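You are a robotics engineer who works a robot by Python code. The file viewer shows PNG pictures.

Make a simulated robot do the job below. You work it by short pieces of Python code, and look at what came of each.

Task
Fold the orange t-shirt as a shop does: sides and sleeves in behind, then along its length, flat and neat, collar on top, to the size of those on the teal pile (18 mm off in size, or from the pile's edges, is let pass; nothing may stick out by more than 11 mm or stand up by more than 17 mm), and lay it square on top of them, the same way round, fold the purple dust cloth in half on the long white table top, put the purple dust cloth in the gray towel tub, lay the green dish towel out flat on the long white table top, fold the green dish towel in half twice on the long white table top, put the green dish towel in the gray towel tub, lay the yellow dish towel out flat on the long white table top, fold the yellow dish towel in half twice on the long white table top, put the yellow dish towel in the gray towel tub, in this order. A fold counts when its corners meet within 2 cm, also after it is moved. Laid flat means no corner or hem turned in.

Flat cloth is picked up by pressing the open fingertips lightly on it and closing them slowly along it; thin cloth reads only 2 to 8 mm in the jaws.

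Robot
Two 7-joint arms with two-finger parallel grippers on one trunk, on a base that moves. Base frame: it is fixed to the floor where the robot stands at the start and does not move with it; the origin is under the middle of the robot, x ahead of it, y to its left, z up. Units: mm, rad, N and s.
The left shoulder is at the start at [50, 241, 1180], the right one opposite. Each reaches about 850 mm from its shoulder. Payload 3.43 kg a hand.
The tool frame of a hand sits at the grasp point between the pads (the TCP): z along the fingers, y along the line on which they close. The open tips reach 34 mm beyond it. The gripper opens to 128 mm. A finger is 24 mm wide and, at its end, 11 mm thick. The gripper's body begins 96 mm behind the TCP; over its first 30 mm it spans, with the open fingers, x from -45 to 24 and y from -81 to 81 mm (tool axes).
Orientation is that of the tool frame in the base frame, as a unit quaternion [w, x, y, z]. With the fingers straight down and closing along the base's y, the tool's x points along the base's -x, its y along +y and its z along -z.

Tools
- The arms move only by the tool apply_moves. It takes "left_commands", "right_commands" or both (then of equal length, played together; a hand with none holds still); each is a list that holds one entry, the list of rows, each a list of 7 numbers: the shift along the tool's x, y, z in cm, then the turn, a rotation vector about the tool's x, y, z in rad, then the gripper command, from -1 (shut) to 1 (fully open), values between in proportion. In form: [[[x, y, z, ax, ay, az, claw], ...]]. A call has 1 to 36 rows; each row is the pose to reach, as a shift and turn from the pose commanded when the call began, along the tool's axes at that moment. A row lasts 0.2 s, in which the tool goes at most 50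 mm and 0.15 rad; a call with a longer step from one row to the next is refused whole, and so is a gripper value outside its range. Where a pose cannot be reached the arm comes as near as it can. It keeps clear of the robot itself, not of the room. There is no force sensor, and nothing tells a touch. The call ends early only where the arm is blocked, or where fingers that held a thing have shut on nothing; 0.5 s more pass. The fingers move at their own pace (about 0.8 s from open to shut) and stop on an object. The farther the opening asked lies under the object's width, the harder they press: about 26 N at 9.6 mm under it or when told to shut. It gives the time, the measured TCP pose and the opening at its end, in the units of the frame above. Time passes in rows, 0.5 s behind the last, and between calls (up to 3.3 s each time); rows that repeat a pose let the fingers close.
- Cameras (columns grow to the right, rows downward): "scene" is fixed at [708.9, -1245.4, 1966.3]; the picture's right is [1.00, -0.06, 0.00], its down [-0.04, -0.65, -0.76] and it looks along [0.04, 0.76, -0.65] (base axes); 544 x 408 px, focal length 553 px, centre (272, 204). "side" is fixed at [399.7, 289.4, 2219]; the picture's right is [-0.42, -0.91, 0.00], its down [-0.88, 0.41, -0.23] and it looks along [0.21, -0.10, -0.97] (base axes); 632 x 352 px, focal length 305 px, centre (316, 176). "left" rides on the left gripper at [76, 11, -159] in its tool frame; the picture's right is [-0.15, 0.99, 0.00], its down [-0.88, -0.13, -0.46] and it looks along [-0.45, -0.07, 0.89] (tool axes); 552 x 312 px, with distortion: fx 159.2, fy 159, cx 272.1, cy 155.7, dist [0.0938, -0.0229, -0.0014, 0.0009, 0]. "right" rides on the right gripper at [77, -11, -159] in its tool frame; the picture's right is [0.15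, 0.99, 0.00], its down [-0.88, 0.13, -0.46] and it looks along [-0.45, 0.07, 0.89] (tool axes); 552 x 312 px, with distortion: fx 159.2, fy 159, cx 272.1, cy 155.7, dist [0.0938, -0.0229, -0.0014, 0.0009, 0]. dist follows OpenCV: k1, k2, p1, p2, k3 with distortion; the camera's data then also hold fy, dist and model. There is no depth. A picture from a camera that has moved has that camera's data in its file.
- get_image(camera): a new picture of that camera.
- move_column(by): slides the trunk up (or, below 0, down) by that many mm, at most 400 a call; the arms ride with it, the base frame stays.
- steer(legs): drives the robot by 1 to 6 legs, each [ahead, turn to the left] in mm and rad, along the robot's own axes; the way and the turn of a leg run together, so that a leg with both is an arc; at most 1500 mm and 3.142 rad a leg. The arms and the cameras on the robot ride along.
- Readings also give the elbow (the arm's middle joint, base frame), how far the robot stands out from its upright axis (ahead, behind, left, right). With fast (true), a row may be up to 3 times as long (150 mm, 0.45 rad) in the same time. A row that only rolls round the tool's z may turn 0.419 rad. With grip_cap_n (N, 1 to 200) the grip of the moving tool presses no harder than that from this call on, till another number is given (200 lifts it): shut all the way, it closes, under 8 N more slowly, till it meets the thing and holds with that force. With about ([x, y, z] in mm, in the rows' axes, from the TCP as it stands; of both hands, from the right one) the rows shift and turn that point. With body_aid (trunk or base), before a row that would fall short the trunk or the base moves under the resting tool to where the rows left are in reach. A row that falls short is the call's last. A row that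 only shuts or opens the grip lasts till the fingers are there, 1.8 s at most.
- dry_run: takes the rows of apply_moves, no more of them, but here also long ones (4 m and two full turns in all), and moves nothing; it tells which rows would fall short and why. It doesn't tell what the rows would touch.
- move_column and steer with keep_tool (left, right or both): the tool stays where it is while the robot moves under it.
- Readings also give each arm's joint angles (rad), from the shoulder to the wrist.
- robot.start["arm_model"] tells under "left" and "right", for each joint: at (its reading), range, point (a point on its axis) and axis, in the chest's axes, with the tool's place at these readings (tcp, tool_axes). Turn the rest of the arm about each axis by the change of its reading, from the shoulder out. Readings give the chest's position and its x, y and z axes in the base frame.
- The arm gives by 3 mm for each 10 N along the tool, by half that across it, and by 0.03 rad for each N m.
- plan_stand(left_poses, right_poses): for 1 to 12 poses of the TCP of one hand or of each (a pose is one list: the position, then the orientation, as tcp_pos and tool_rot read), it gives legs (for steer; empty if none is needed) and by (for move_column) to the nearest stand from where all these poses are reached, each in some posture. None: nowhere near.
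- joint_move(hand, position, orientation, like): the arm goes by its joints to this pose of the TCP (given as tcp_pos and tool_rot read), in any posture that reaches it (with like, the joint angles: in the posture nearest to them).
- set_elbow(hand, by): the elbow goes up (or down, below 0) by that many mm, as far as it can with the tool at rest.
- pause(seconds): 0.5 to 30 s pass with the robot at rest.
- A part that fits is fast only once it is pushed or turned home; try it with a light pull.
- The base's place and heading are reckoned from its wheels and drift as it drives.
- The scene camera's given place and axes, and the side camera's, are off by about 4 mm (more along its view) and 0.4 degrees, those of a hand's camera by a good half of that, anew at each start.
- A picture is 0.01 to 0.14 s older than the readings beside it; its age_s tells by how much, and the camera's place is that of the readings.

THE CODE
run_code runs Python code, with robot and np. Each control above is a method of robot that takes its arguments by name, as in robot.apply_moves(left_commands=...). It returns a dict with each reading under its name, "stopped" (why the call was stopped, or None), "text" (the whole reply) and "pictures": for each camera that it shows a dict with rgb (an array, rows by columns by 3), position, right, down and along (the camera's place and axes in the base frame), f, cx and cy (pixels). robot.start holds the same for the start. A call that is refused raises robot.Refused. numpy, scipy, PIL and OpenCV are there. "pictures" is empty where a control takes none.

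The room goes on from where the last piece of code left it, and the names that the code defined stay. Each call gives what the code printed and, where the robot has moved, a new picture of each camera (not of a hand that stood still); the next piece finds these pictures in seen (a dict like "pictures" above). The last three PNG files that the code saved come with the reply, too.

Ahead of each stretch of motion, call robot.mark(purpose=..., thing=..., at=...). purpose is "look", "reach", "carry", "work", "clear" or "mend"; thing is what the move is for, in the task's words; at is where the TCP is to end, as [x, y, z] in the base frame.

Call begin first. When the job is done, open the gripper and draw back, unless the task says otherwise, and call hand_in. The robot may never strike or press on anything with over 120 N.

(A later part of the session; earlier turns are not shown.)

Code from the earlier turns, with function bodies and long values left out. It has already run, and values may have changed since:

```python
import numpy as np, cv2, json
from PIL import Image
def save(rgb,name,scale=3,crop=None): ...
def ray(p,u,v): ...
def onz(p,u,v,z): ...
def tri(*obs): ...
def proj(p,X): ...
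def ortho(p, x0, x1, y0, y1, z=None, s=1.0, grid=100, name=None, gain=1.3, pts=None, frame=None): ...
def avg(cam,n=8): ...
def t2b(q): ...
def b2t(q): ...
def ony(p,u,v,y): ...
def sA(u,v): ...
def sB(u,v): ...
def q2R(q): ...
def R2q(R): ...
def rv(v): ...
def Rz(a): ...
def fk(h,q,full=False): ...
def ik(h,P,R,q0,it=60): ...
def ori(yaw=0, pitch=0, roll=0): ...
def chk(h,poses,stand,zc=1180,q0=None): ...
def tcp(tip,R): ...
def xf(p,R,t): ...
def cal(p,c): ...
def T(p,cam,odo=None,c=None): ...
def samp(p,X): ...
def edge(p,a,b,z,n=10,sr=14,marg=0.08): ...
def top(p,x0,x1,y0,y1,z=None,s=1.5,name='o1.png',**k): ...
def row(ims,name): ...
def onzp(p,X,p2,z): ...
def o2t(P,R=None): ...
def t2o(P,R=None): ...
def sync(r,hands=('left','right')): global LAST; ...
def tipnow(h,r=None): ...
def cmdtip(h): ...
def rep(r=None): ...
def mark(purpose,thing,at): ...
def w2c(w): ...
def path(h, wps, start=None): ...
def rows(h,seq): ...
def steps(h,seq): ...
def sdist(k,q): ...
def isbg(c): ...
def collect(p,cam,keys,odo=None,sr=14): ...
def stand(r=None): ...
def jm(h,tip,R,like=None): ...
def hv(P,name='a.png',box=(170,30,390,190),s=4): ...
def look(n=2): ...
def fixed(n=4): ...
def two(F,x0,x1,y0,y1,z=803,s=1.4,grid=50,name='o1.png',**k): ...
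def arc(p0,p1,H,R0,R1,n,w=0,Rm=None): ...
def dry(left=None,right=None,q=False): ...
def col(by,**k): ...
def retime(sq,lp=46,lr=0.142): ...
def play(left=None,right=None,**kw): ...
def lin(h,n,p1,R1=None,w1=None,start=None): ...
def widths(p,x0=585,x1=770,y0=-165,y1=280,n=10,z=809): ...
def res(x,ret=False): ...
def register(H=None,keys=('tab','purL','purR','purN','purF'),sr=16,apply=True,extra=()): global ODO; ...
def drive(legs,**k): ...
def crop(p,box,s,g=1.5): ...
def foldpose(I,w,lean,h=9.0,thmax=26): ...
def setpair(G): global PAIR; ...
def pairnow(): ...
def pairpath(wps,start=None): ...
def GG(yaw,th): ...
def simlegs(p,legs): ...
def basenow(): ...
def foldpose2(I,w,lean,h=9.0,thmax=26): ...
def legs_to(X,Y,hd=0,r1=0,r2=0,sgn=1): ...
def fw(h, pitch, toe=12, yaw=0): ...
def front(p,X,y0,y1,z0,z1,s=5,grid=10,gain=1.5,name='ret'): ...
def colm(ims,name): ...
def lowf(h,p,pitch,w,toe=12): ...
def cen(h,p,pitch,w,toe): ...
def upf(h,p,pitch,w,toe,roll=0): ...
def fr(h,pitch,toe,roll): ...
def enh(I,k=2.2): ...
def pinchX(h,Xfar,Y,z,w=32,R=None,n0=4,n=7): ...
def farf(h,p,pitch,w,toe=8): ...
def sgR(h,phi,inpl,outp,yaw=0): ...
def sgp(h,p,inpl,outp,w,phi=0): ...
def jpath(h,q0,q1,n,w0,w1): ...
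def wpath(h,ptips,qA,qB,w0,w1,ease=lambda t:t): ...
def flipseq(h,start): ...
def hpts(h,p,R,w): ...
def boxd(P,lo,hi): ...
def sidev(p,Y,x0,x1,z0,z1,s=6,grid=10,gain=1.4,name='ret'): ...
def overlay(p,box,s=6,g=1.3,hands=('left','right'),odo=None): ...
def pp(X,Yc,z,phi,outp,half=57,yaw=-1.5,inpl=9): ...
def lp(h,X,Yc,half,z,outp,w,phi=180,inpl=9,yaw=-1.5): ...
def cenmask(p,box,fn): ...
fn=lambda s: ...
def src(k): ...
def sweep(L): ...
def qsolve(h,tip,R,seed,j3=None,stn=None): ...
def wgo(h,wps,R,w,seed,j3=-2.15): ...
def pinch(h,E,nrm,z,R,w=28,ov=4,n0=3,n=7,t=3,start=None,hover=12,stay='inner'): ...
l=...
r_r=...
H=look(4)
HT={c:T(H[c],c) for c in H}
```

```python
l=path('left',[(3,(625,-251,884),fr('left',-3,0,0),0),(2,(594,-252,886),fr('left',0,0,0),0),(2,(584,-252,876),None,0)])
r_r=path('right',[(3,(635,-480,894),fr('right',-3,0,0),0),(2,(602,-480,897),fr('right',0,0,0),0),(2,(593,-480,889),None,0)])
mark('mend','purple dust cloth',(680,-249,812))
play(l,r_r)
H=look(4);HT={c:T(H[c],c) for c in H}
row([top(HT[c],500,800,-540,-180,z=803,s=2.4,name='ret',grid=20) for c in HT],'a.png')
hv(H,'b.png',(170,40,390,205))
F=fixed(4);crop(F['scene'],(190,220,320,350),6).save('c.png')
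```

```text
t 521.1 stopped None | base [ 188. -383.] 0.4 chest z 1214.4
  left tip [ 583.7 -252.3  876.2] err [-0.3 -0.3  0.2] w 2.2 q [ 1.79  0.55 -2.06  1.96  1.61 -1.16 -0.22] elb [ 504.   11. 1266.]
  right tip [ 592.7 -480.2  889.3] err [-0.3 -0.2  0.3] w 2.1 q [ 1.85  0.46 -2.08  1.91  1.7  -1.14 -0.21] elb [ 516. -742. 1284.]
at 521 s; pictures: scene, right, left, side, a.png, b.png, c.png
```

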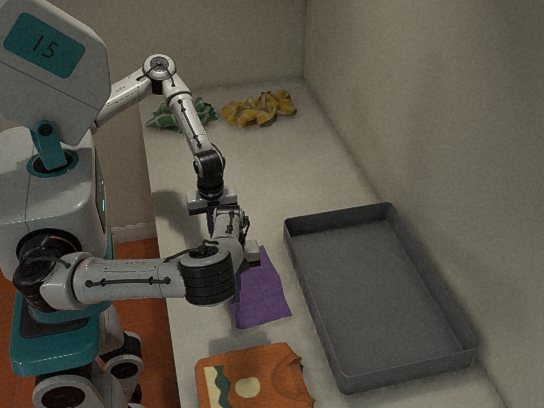

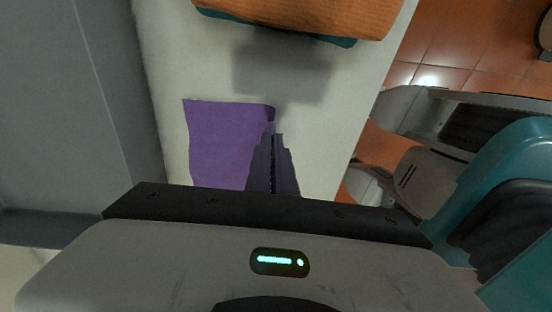

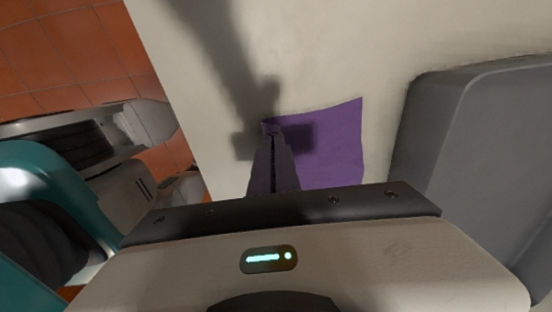

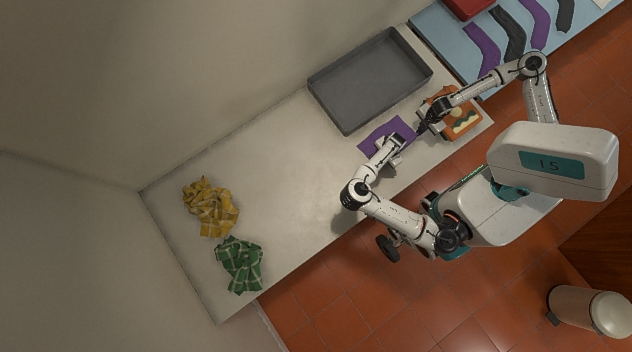

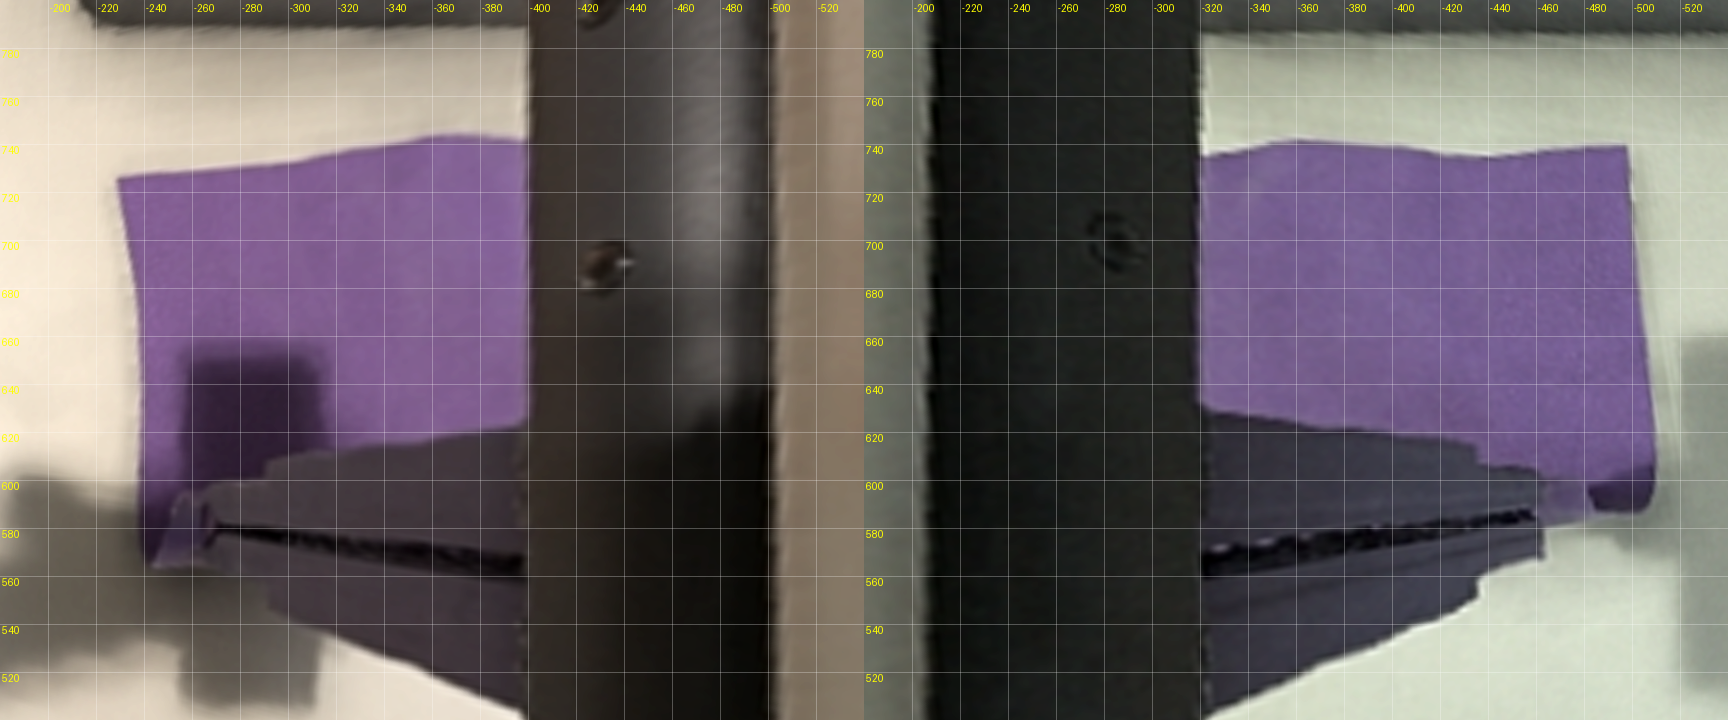

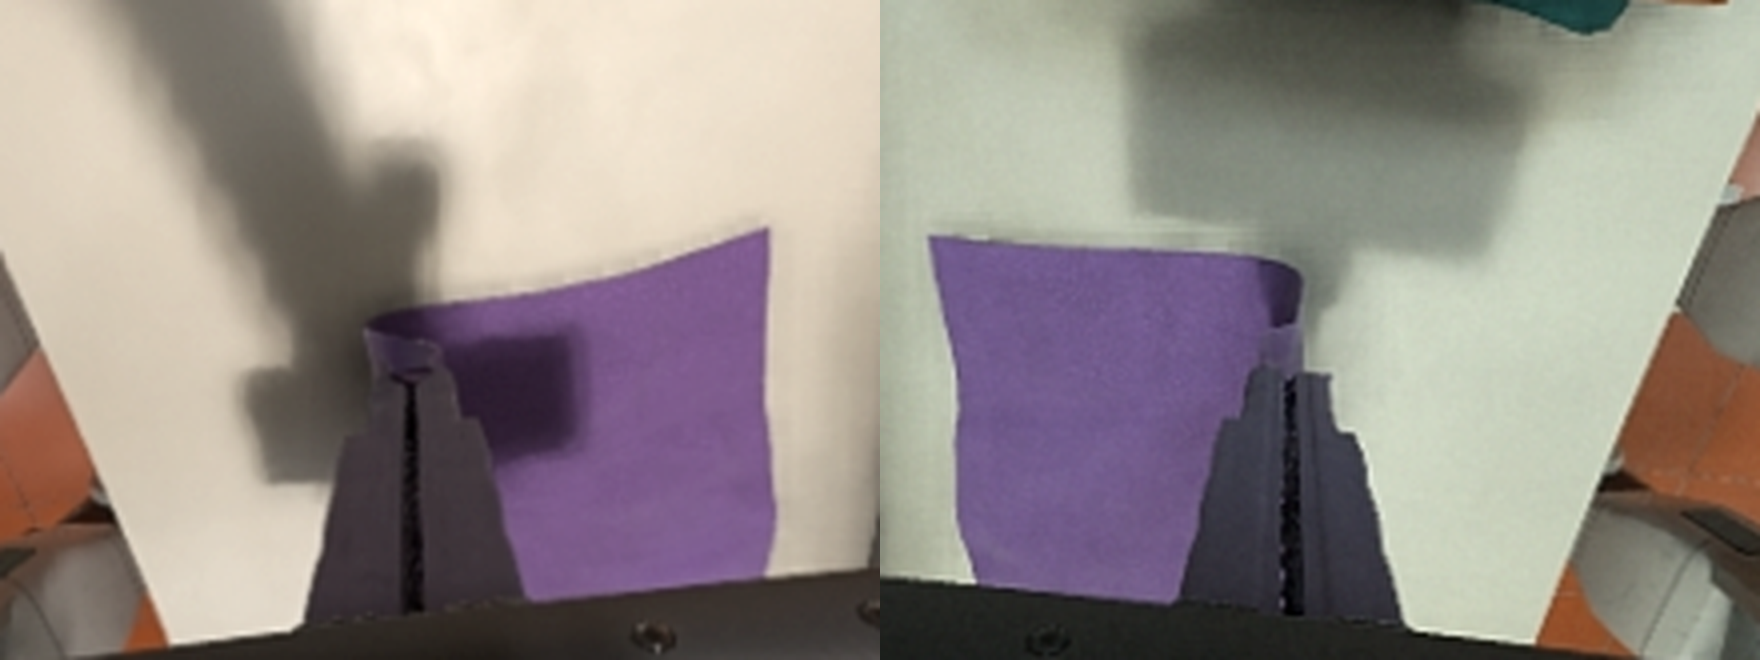

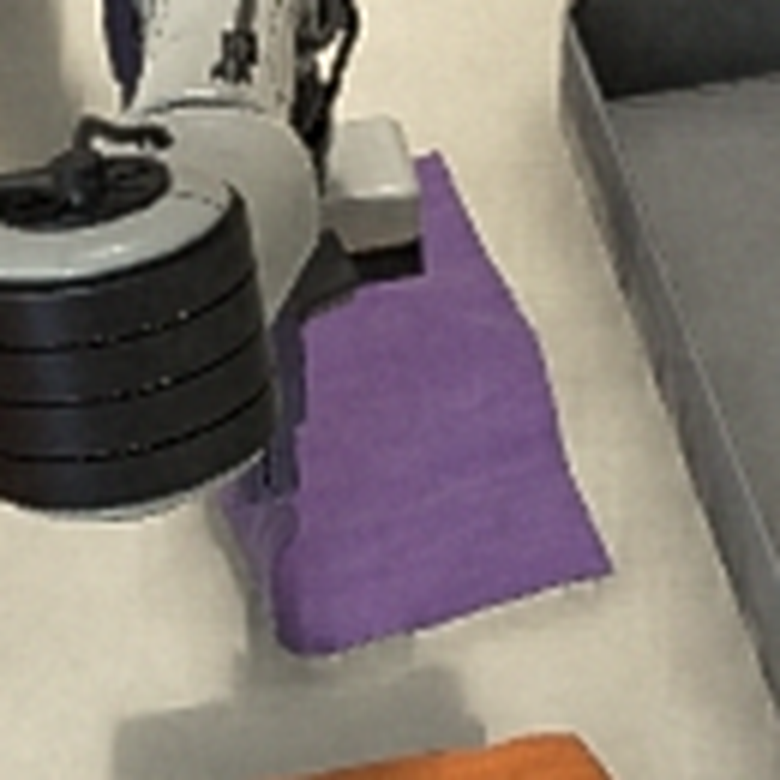

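```python
def fing(h,p,R,w,side,ax=(1,0,0)):
    # place the pad tip of the finger that lies on `side` (+1/-1) along ax at p
    y=R[:,1]*np.sign(R[:,1]@np.array(ax,float));return (np.array(p,float)-side*y*w/2,R,w)
l=path('left',[(4,(632,-251,848),fr('left',-5,0,0),0),(4,(679,-250,813),fr('left',-8,0,0),0),(1,None,None,0)])
r_r=path('right',[(4,(648,-480,856),fr('right',-5,0,0),0),(4,(703,-479,813),fr('right',-8,0,0),0),(1,None,None,0)])
l+=path('left',[(4,)+fing('left',(678,-250,813),fr('left',-8,0,0),56,-1)],start=l[-1])
r_r+=path('right',[(4,)+fing('right',(702,-479,813),fr('right',-8,0,0),46,-1)],start=r_r[-1])
print([x[0][2].round(1) for x in l[-4:]])
for s_ in(l,r_r):
    for i in range(-4,0):
        p,R,w=s_[i];p=p.copy();p[2]=813+w/2*np.sin(np.radians(8));s_[i]=(p,R,w)
mark('work','purple dust cloth',l[8][0])
play(l[:9],r_r[:9]);H1=look(3)
play(l[9:],r_r[9:])
H=look(4);HT={c:T(H[c],c) for c in H}
row([top(HT[c],560,800,-540,-180,z=804,s=2.4,name='ret',grid=20,gain=1.6) for c in HT],'a.png')
hv(H1,'b.png',(200,70,360,190),5);hv(H,'c.png',(200,70,360,190),5)
```

```text
[np.float64(812.4), np.float64(811.1), np.float64(809.7), np.float64(809.1)]
t 523.3 stopped None | base [ 188. -383.] 0.4 chest z 1214.1
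  left tip [ 678.7 -250.4  813.1] err [-0.3 -0.4  0.1] w 2.2 q [ 1.56  0.36 -2.01  1.31  1.8  -1.22 -0.7 ] elb [ 532.  -43. 1204.]
  right tip [ 702.3 -479.   813.2] err [-0.7 -0.   0.2] w 2.1 q [ 1.55  0.24 -2.03  1.13  1.87 -1.24 -0.75] elb [ 544. -676. 1200.]
t 524.7 stopped None | base [ 188. -383.] 0.4 chest z 1214.8
  left tip [ 705.6 -250.6  817.3] err [-0.1 -0.6  0.4] w 55.8 q [ 1.56  0.29 -2.02  1.14  1.87 -1.25 -0.8 ] elb [ 538.  -65. 1202.]
  right tip [ 724.6 -478.9  816.5] err [-0.2  0.1  0.3] w 45.9 q [ 1.54  0.18 -2.03  0.98  1.91 -1.28 -0.84] elb [ 547. -656. 1196.]
at 525 s; pictures: scene, right, left, side, a.png, b.png, c.png
```

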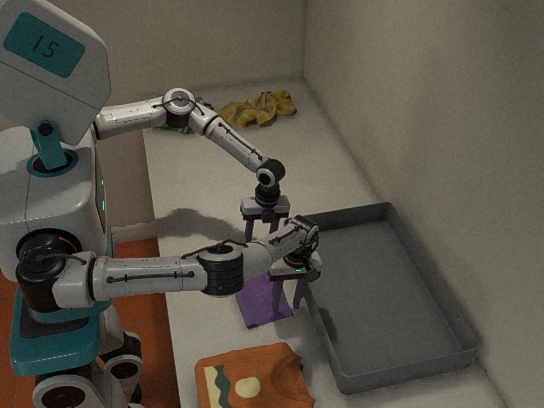

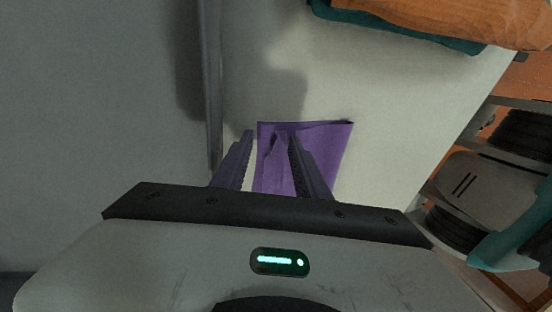

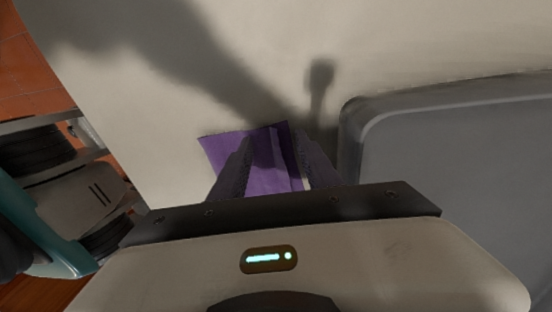

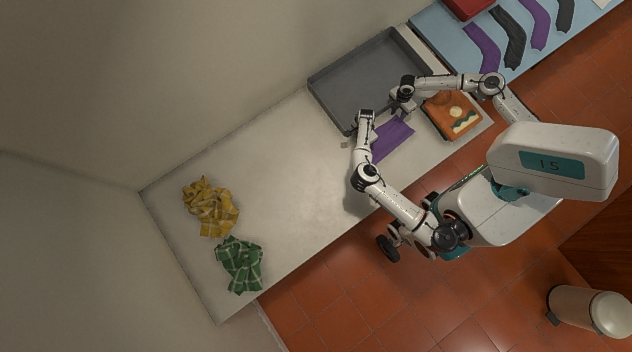

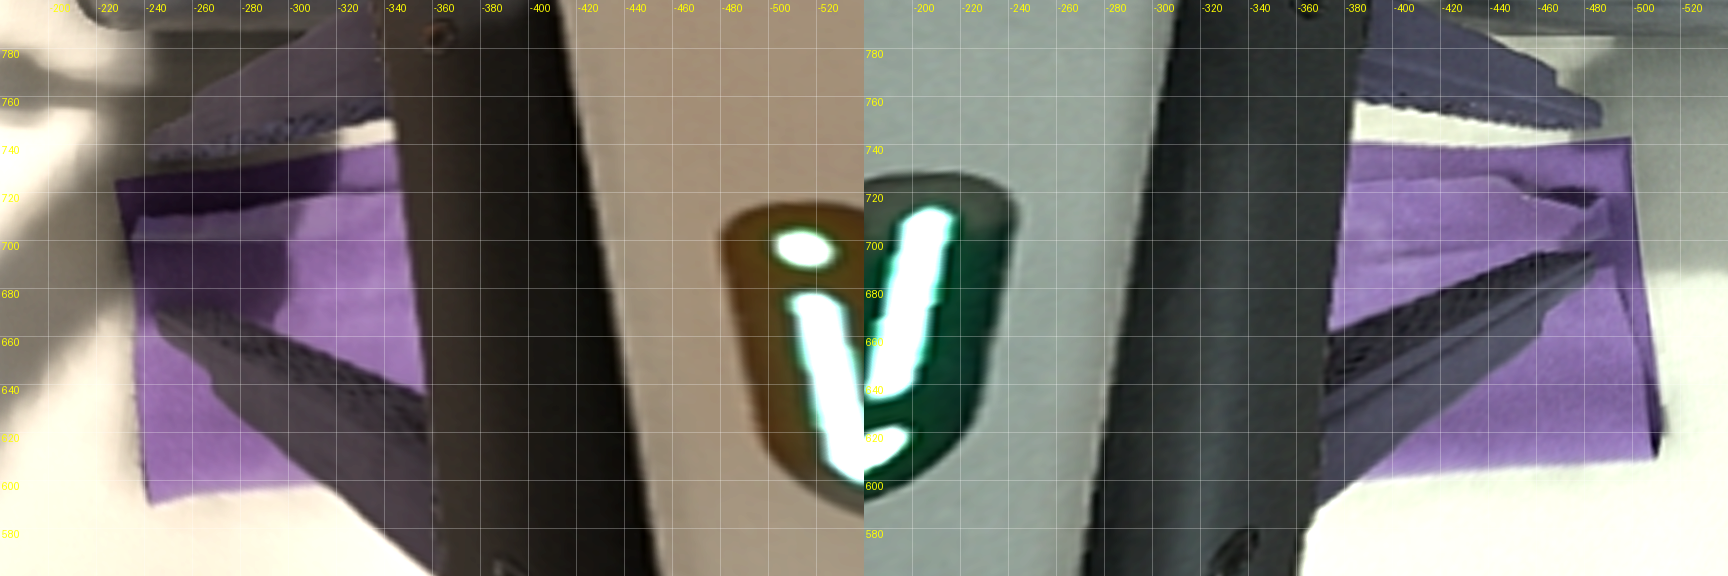

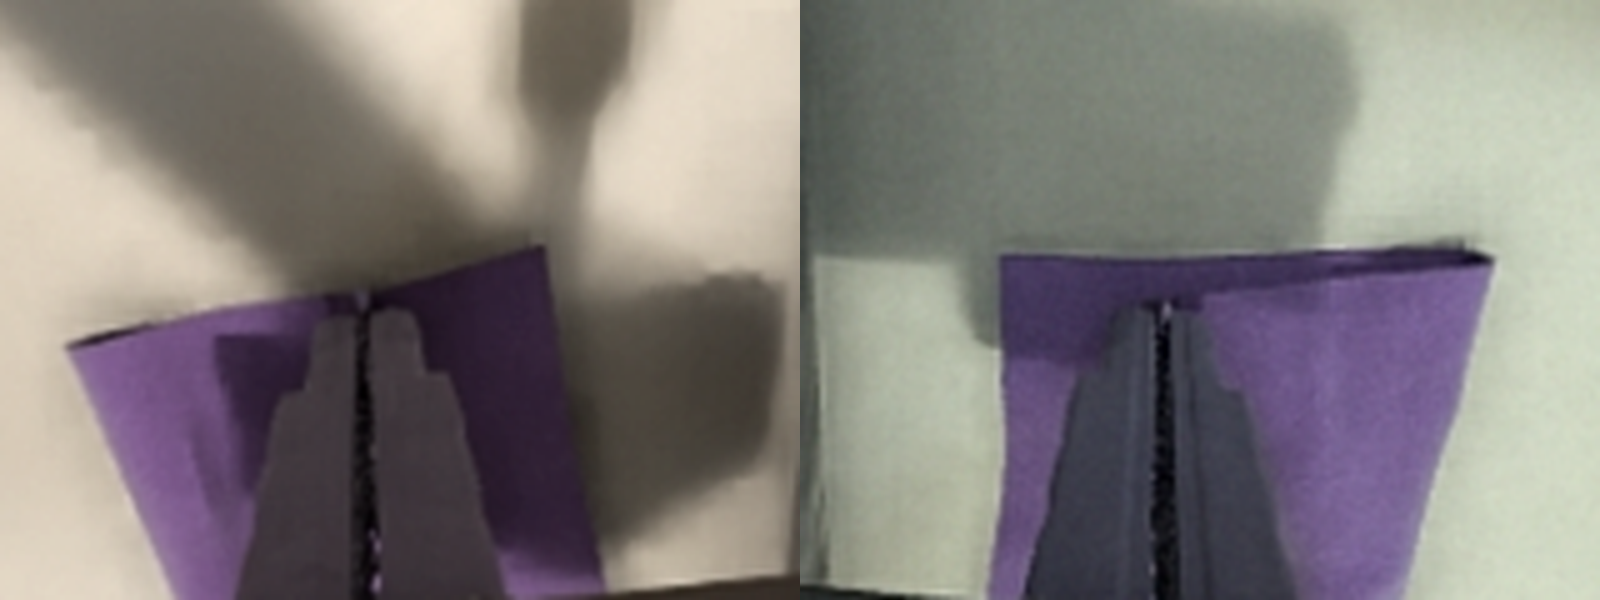

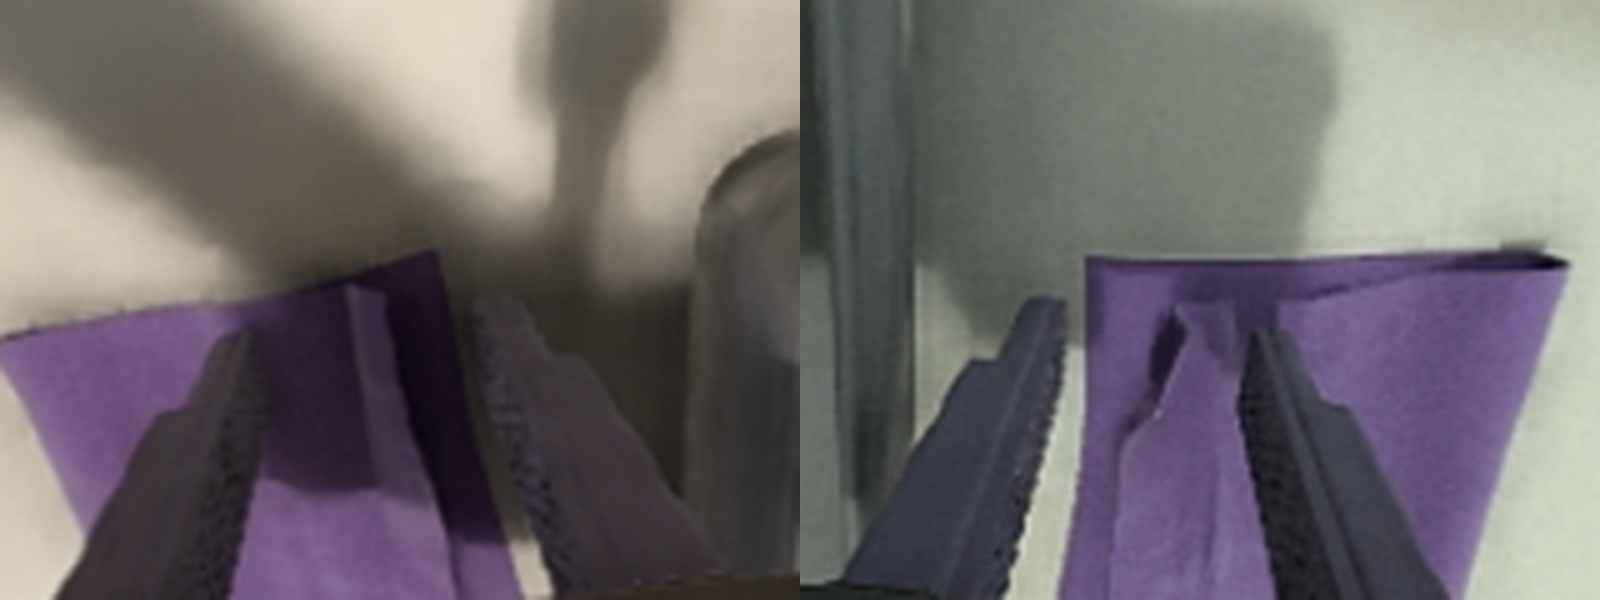

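```python
H=look(16);F=fixed(10)
def stretch(p,box,s,lo=None,hi=None,gam=0.7):
    a=p['rgb'][box[1]:box[3],box[0]:box[2]].astype(float);lo=np.percentile(a,0.5) if lo is None else lo;hi=np.percentile(a,85) if hi is None else hi
    a=255*np.clip((a-lo)/(hi-lo),0,1)**gam
    return Image.fromarray(a.astype(np.uint8)).resize((int(a.shape[1]*s),int(a.shape[0]*s)),Image.BICUBIC)
row([stretch(H['left'],(240,110,320,195),10,hi=150),stretch(H['right'],(240,110,320,195),10,hi=130)],'a.png')
row([stretch(F['scene'],(230,265,310,335),10,hi=150),stretch(F['side'],(360,105,425,175),10,hi=170)],'b.png')
```

```text
at 525 s; pictures: a.png, b.png
```

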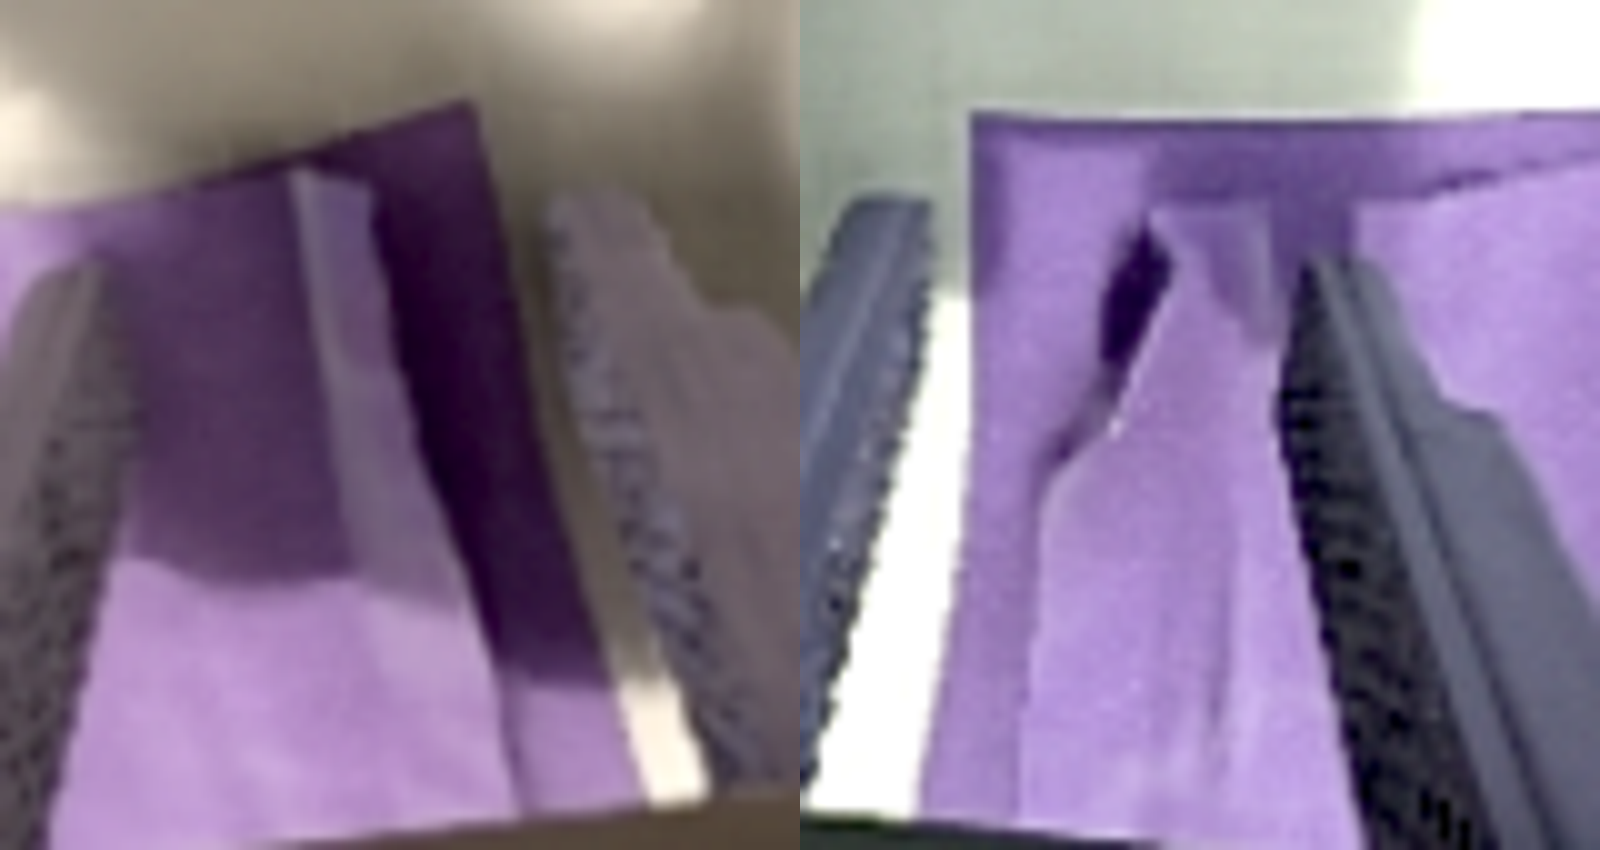

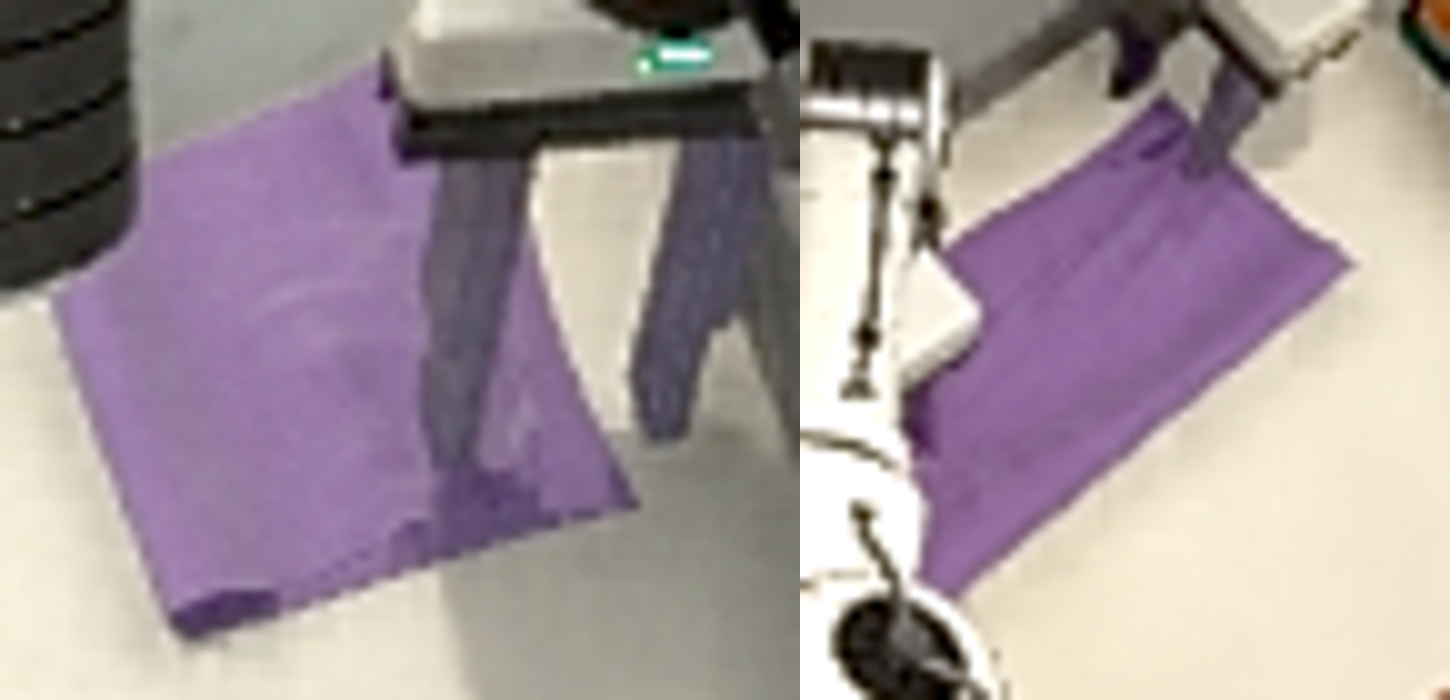

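```python
S={}
for h,X0,X1,Y,w0 in(('left',677,720,-247,52),('right',698,738,-481,46)):
    R=fr(h,0,0,0)
    S[h]=path(h,[(3,)+fing(h,(X0,Y,804.6),R,w0,-1),(7,)+fing(h,(X1,Y,804.4),R,16,-1),(3,(X1-2,Y,835),R,30)])
    S[h]=S[h][:10]+path(h,[(3,(X1,Y,830),R,18),(3,(X1-45,Y,850),R,30)],start=S[h][9])
mark('work','purple dust cloth',S['left'][9][0])
play(S['left'][:10],S['right'][:10]);H1=look(4)
play(S['left'][10:],S['right'][10:])
H=look(10);HT={c:T(H[c],c) for c in H}
row([top(HT[c],560,800,-540,-180,z=804,s=2.4,name='ret',grid=20,gain=1.6) for c in HT],'a.png')
row([stretch(H1['left'],(220,100,320,185),8,hi=150),stretch(H1['right'],(230,100,330,185),8,hi=130)],'b.png')
row([stretch(H['left'],(220,90,340,185),7,hi=150),stretch(H['right'],(210,90,330,185),7,hi=130)],'c.png')
```

```text
t 527.1 stopped None | base [ 188. -383.] 0.4 chest z 1214.7
  left tip [ 728.5 -247.2  804.5] err [ 0.5 -0.2  0.1] w 15.9 q [ 1.56  0.32 -2.04  1.22  1.73 -1.12 -0.71] elb [ 535.  -55. 1202.]
  right tip [ 746.5 -481.   804.4] err [0.5 0.  0. ] w 15.8 q [ 1.54  0.22 -2.05  1.07  1.79 -1.14 -0.75] elb [ 545. -668. 1197.]
t 528.7 stopped None | base [ 188. -383.] 0.4 chest z 1213.4
  left tip [ 675.5 -247.   850.3] err [ 0.5 -0.   0.3] w 30.1 q [ 1.71  0.45 -2.06  1.57  1.7  -1.14 -0.51] elb [ 521.  -18. 1243.]
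  right tip [ 692.9 -481.1  850.1] err [-0.1 -0.1  0.1] w 30.3 q [ 1.7   0.35 -2.07  1.45  1.76 -1.13 -0.53] elb [ 535. -707. 1243.]
at 529 s; pictures: scene, right, left, side, a.png, b.png, c.png
```

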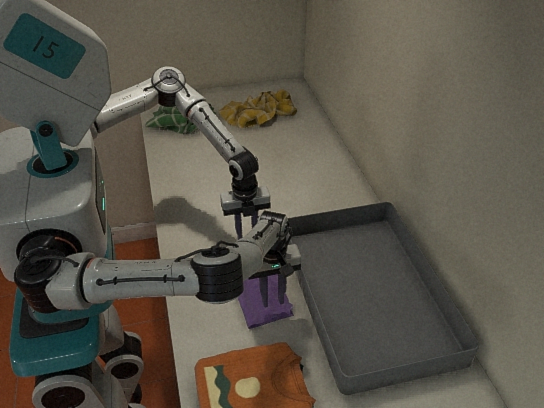

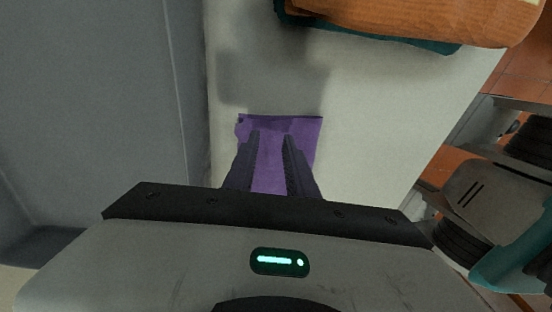

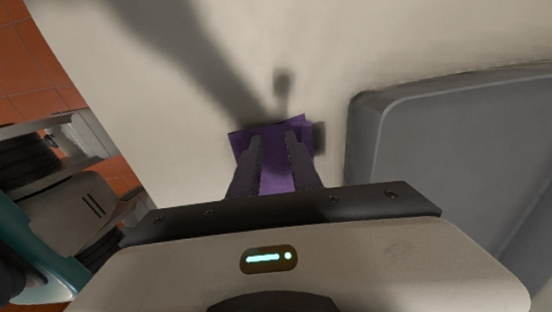

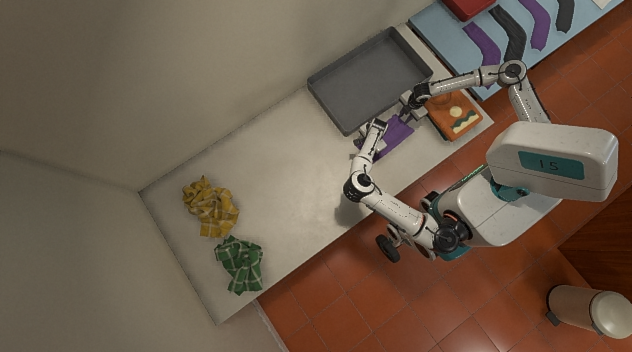

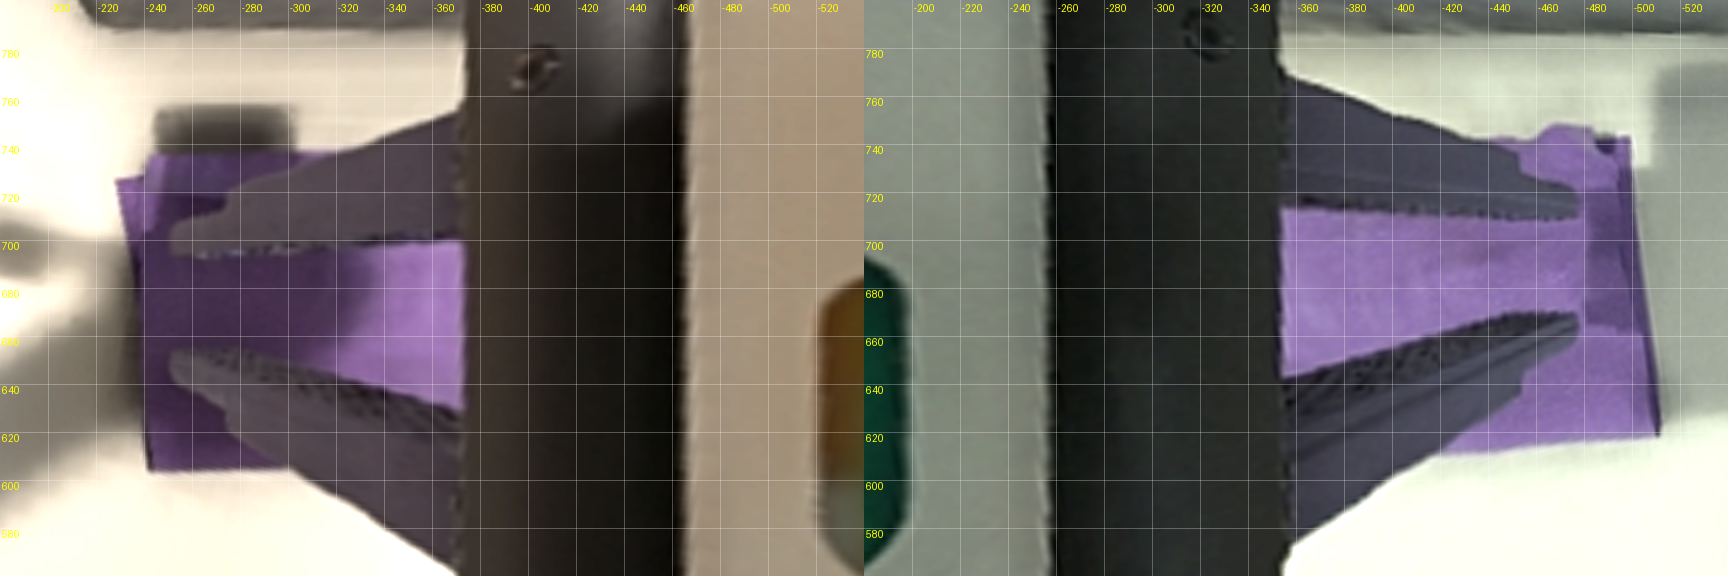

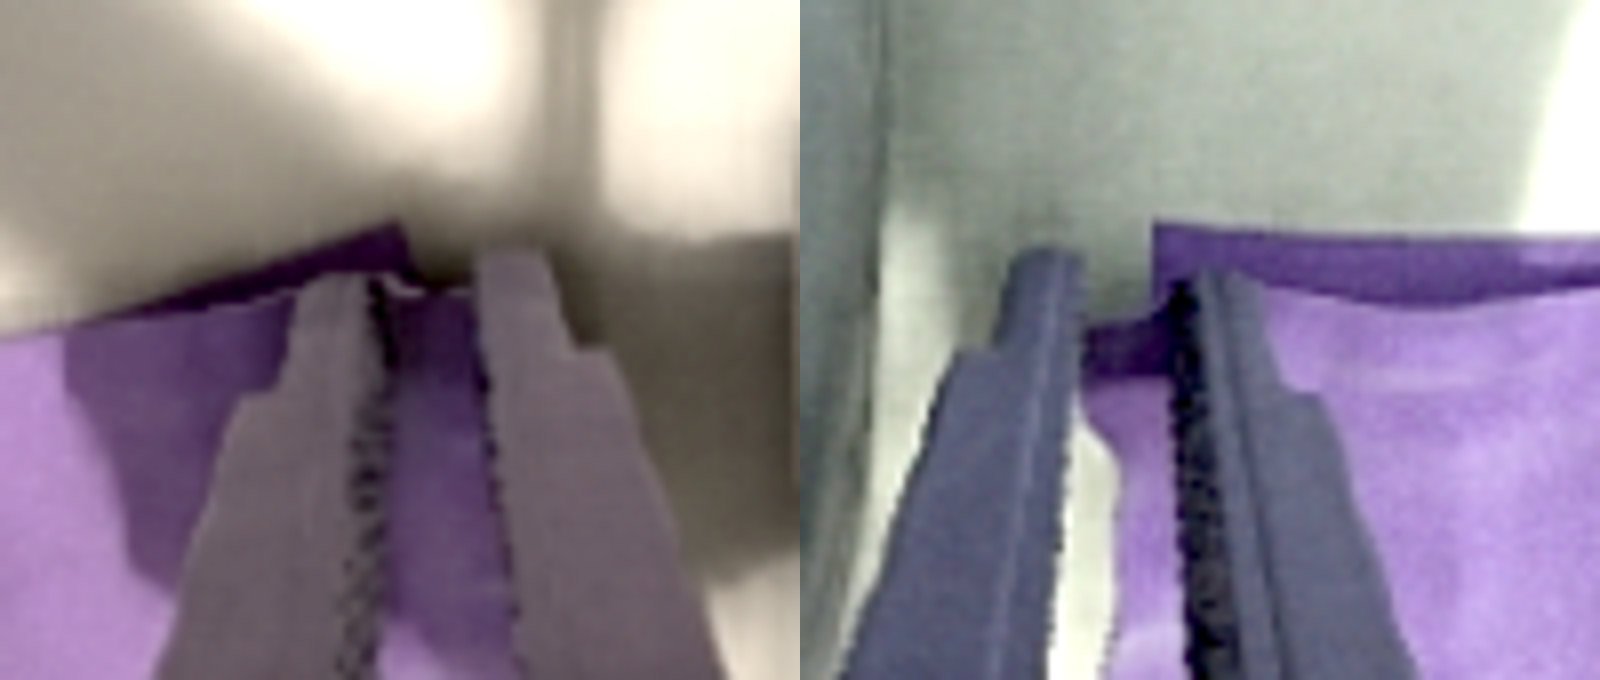

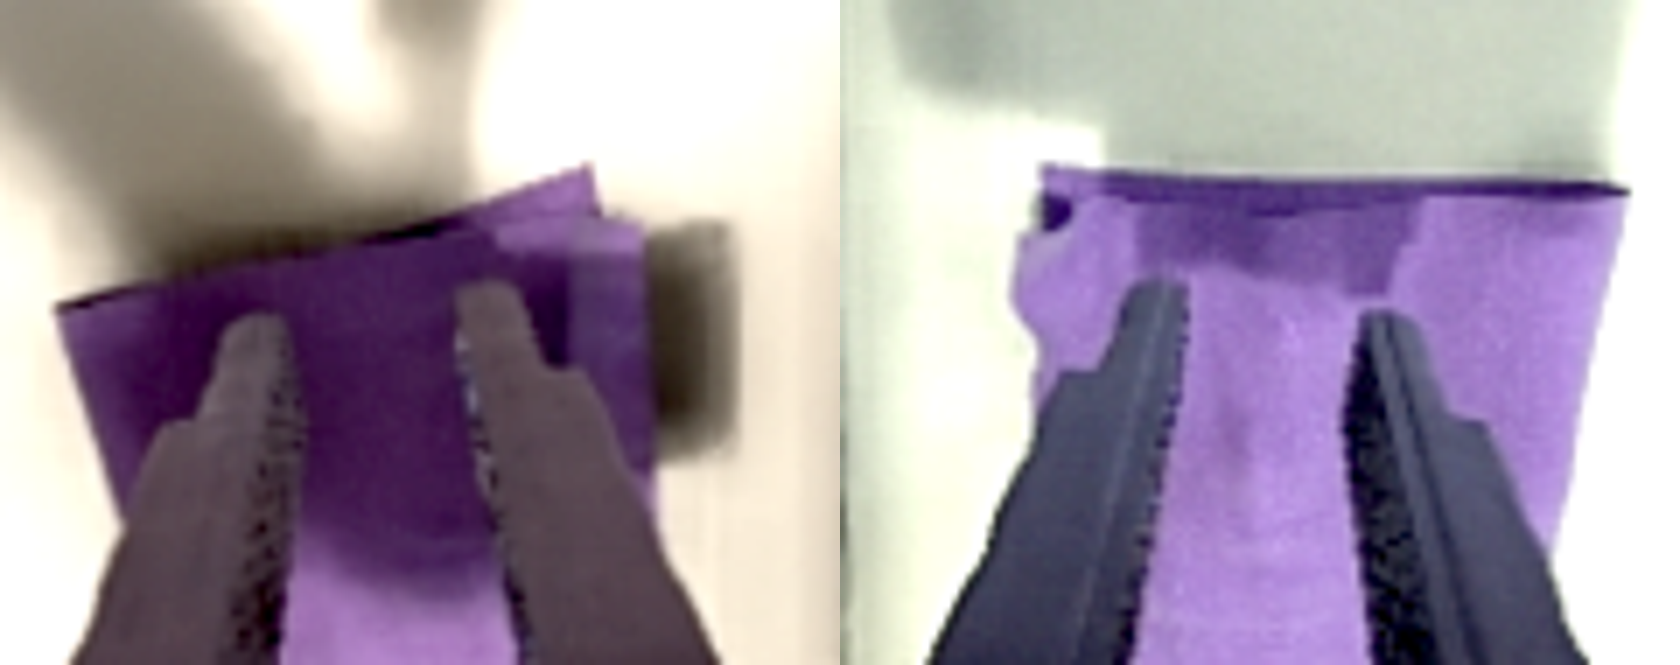

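```python
H=look(24);F=fixed(16);HT={c:T(H[c],c) for c in H}
row([top(HT['left'],680,770,-310,-210,z=805,s=8,name='ret',grid=10,gain=2.2),top(HT['right'],680,770,-520,-420,z=805,s=8,name='ret',grid=10,gain=2.2)],'a.png')
row([stretch(F['scene'],(255,280,305,330),14,hi=140),stretch(F['side'],(345,105,425,175),10,hi=170)],'b.png')
```

```text
at 529 s; pictures: a.png, b.png
```

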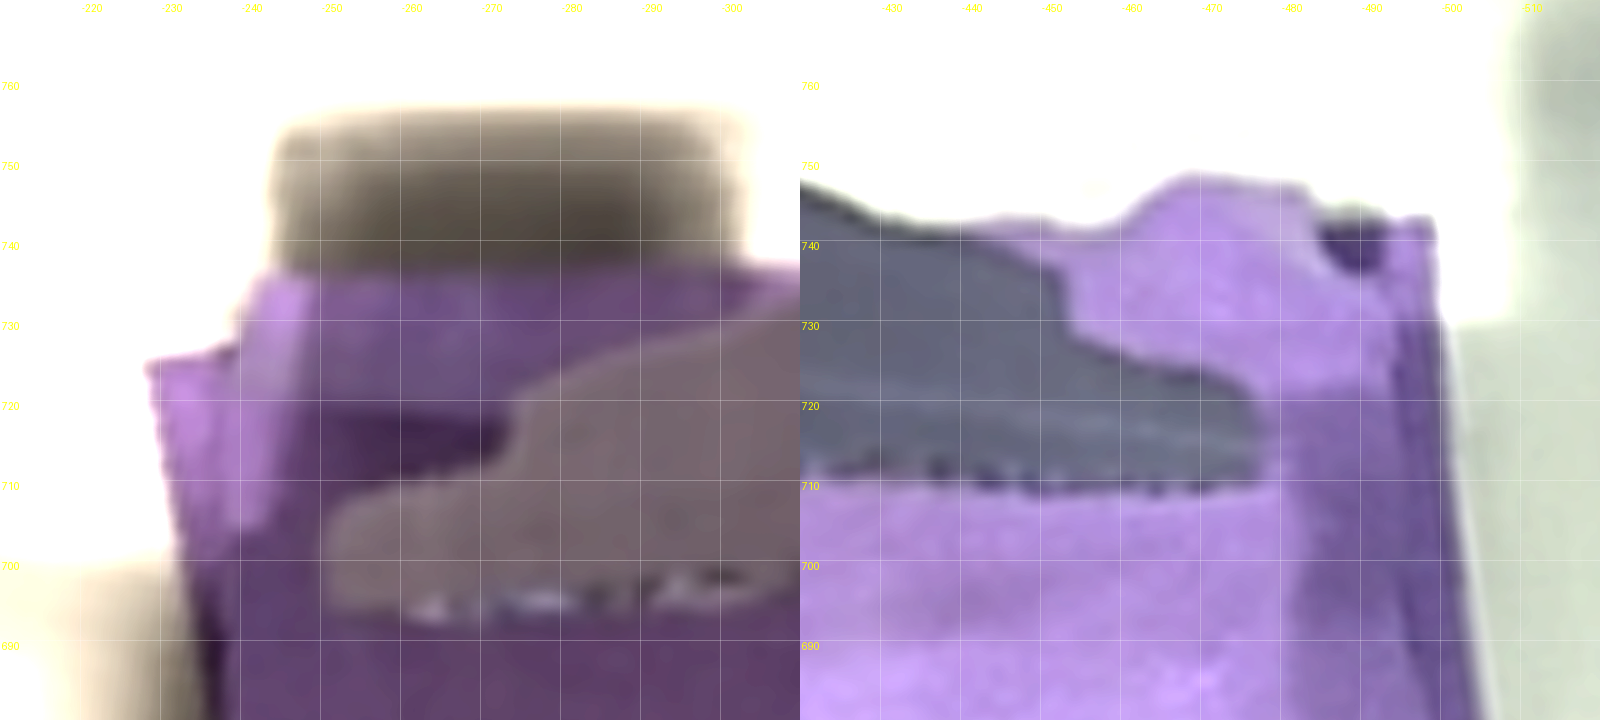

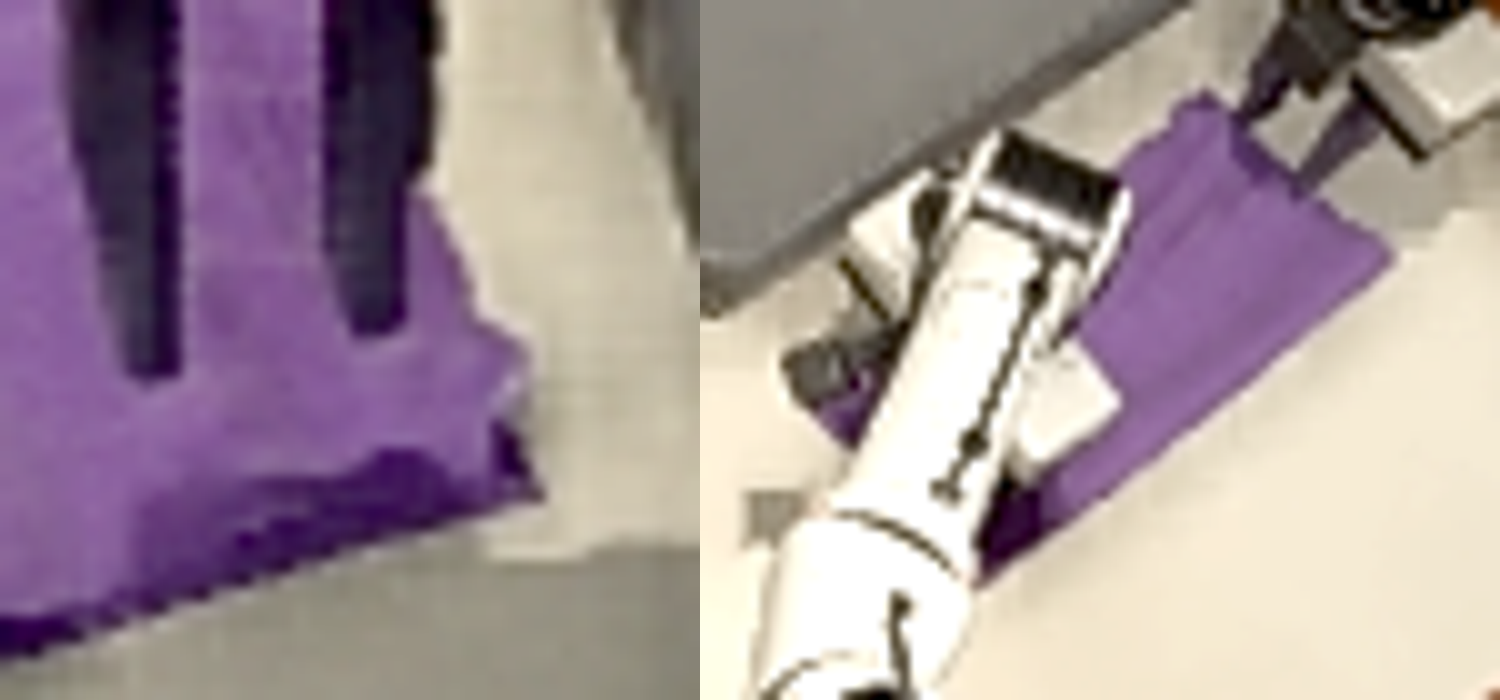

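```python
S={}
for h,a,b in(('left',(723,-258),(711,-239)),('right',(729,-477),(731,-488))):
    R=fr(h,0,0,0)
    S[h]=path(h,[(4,(*a,822),R,0),(2,(*a,804.2),R,0),(5,(*b,804.0),R,0),(2,(*b,820),R,0),(4,(640,b[1],856),R,38)])
mark('work','purple dust cloth',S['left'][10][0])
play(S['left'],S['right'])
H=look(16);F=fixed(10);HT={c:T(H[c],c) for c in H}
row([top(HT['left'],580,770,-340,-200,z=805,s=5,name='ret',grid=10,gain=2.0),top(HT['right'],580,770,-530,-390,z=805,s=5,name='ret',grid=10,gain=2.0)],'a.png')
row([stretch(F['scene'],(225,230,305,335),7,hi=140),stretch(F['side'],(345,105,425,175),10,hi=170)],'b.png')
```

```text
t 532.6 stopped None | base [ 188. -383.] 0.4 chest z 1213.4
  left tip [ 640.9 -239.   856.3] err [0.9 0.  0.3] w 37.9 q [ 1.74  0.52 -2.08  1.73  1.66 -1.14 -0.42] elb [ 511.    2. 1251.]
  right tip [ 640.4 -487.9  856.2] err [0.4 0.1 0.2] w 38.2 q [ 1.77  0.43 -2.12  1.71  1.7  -1.09 -0.36] elb [ 525. -732. 1261.]
at 533 s; pictures: scene, right, left, side, a.png, b.png
```

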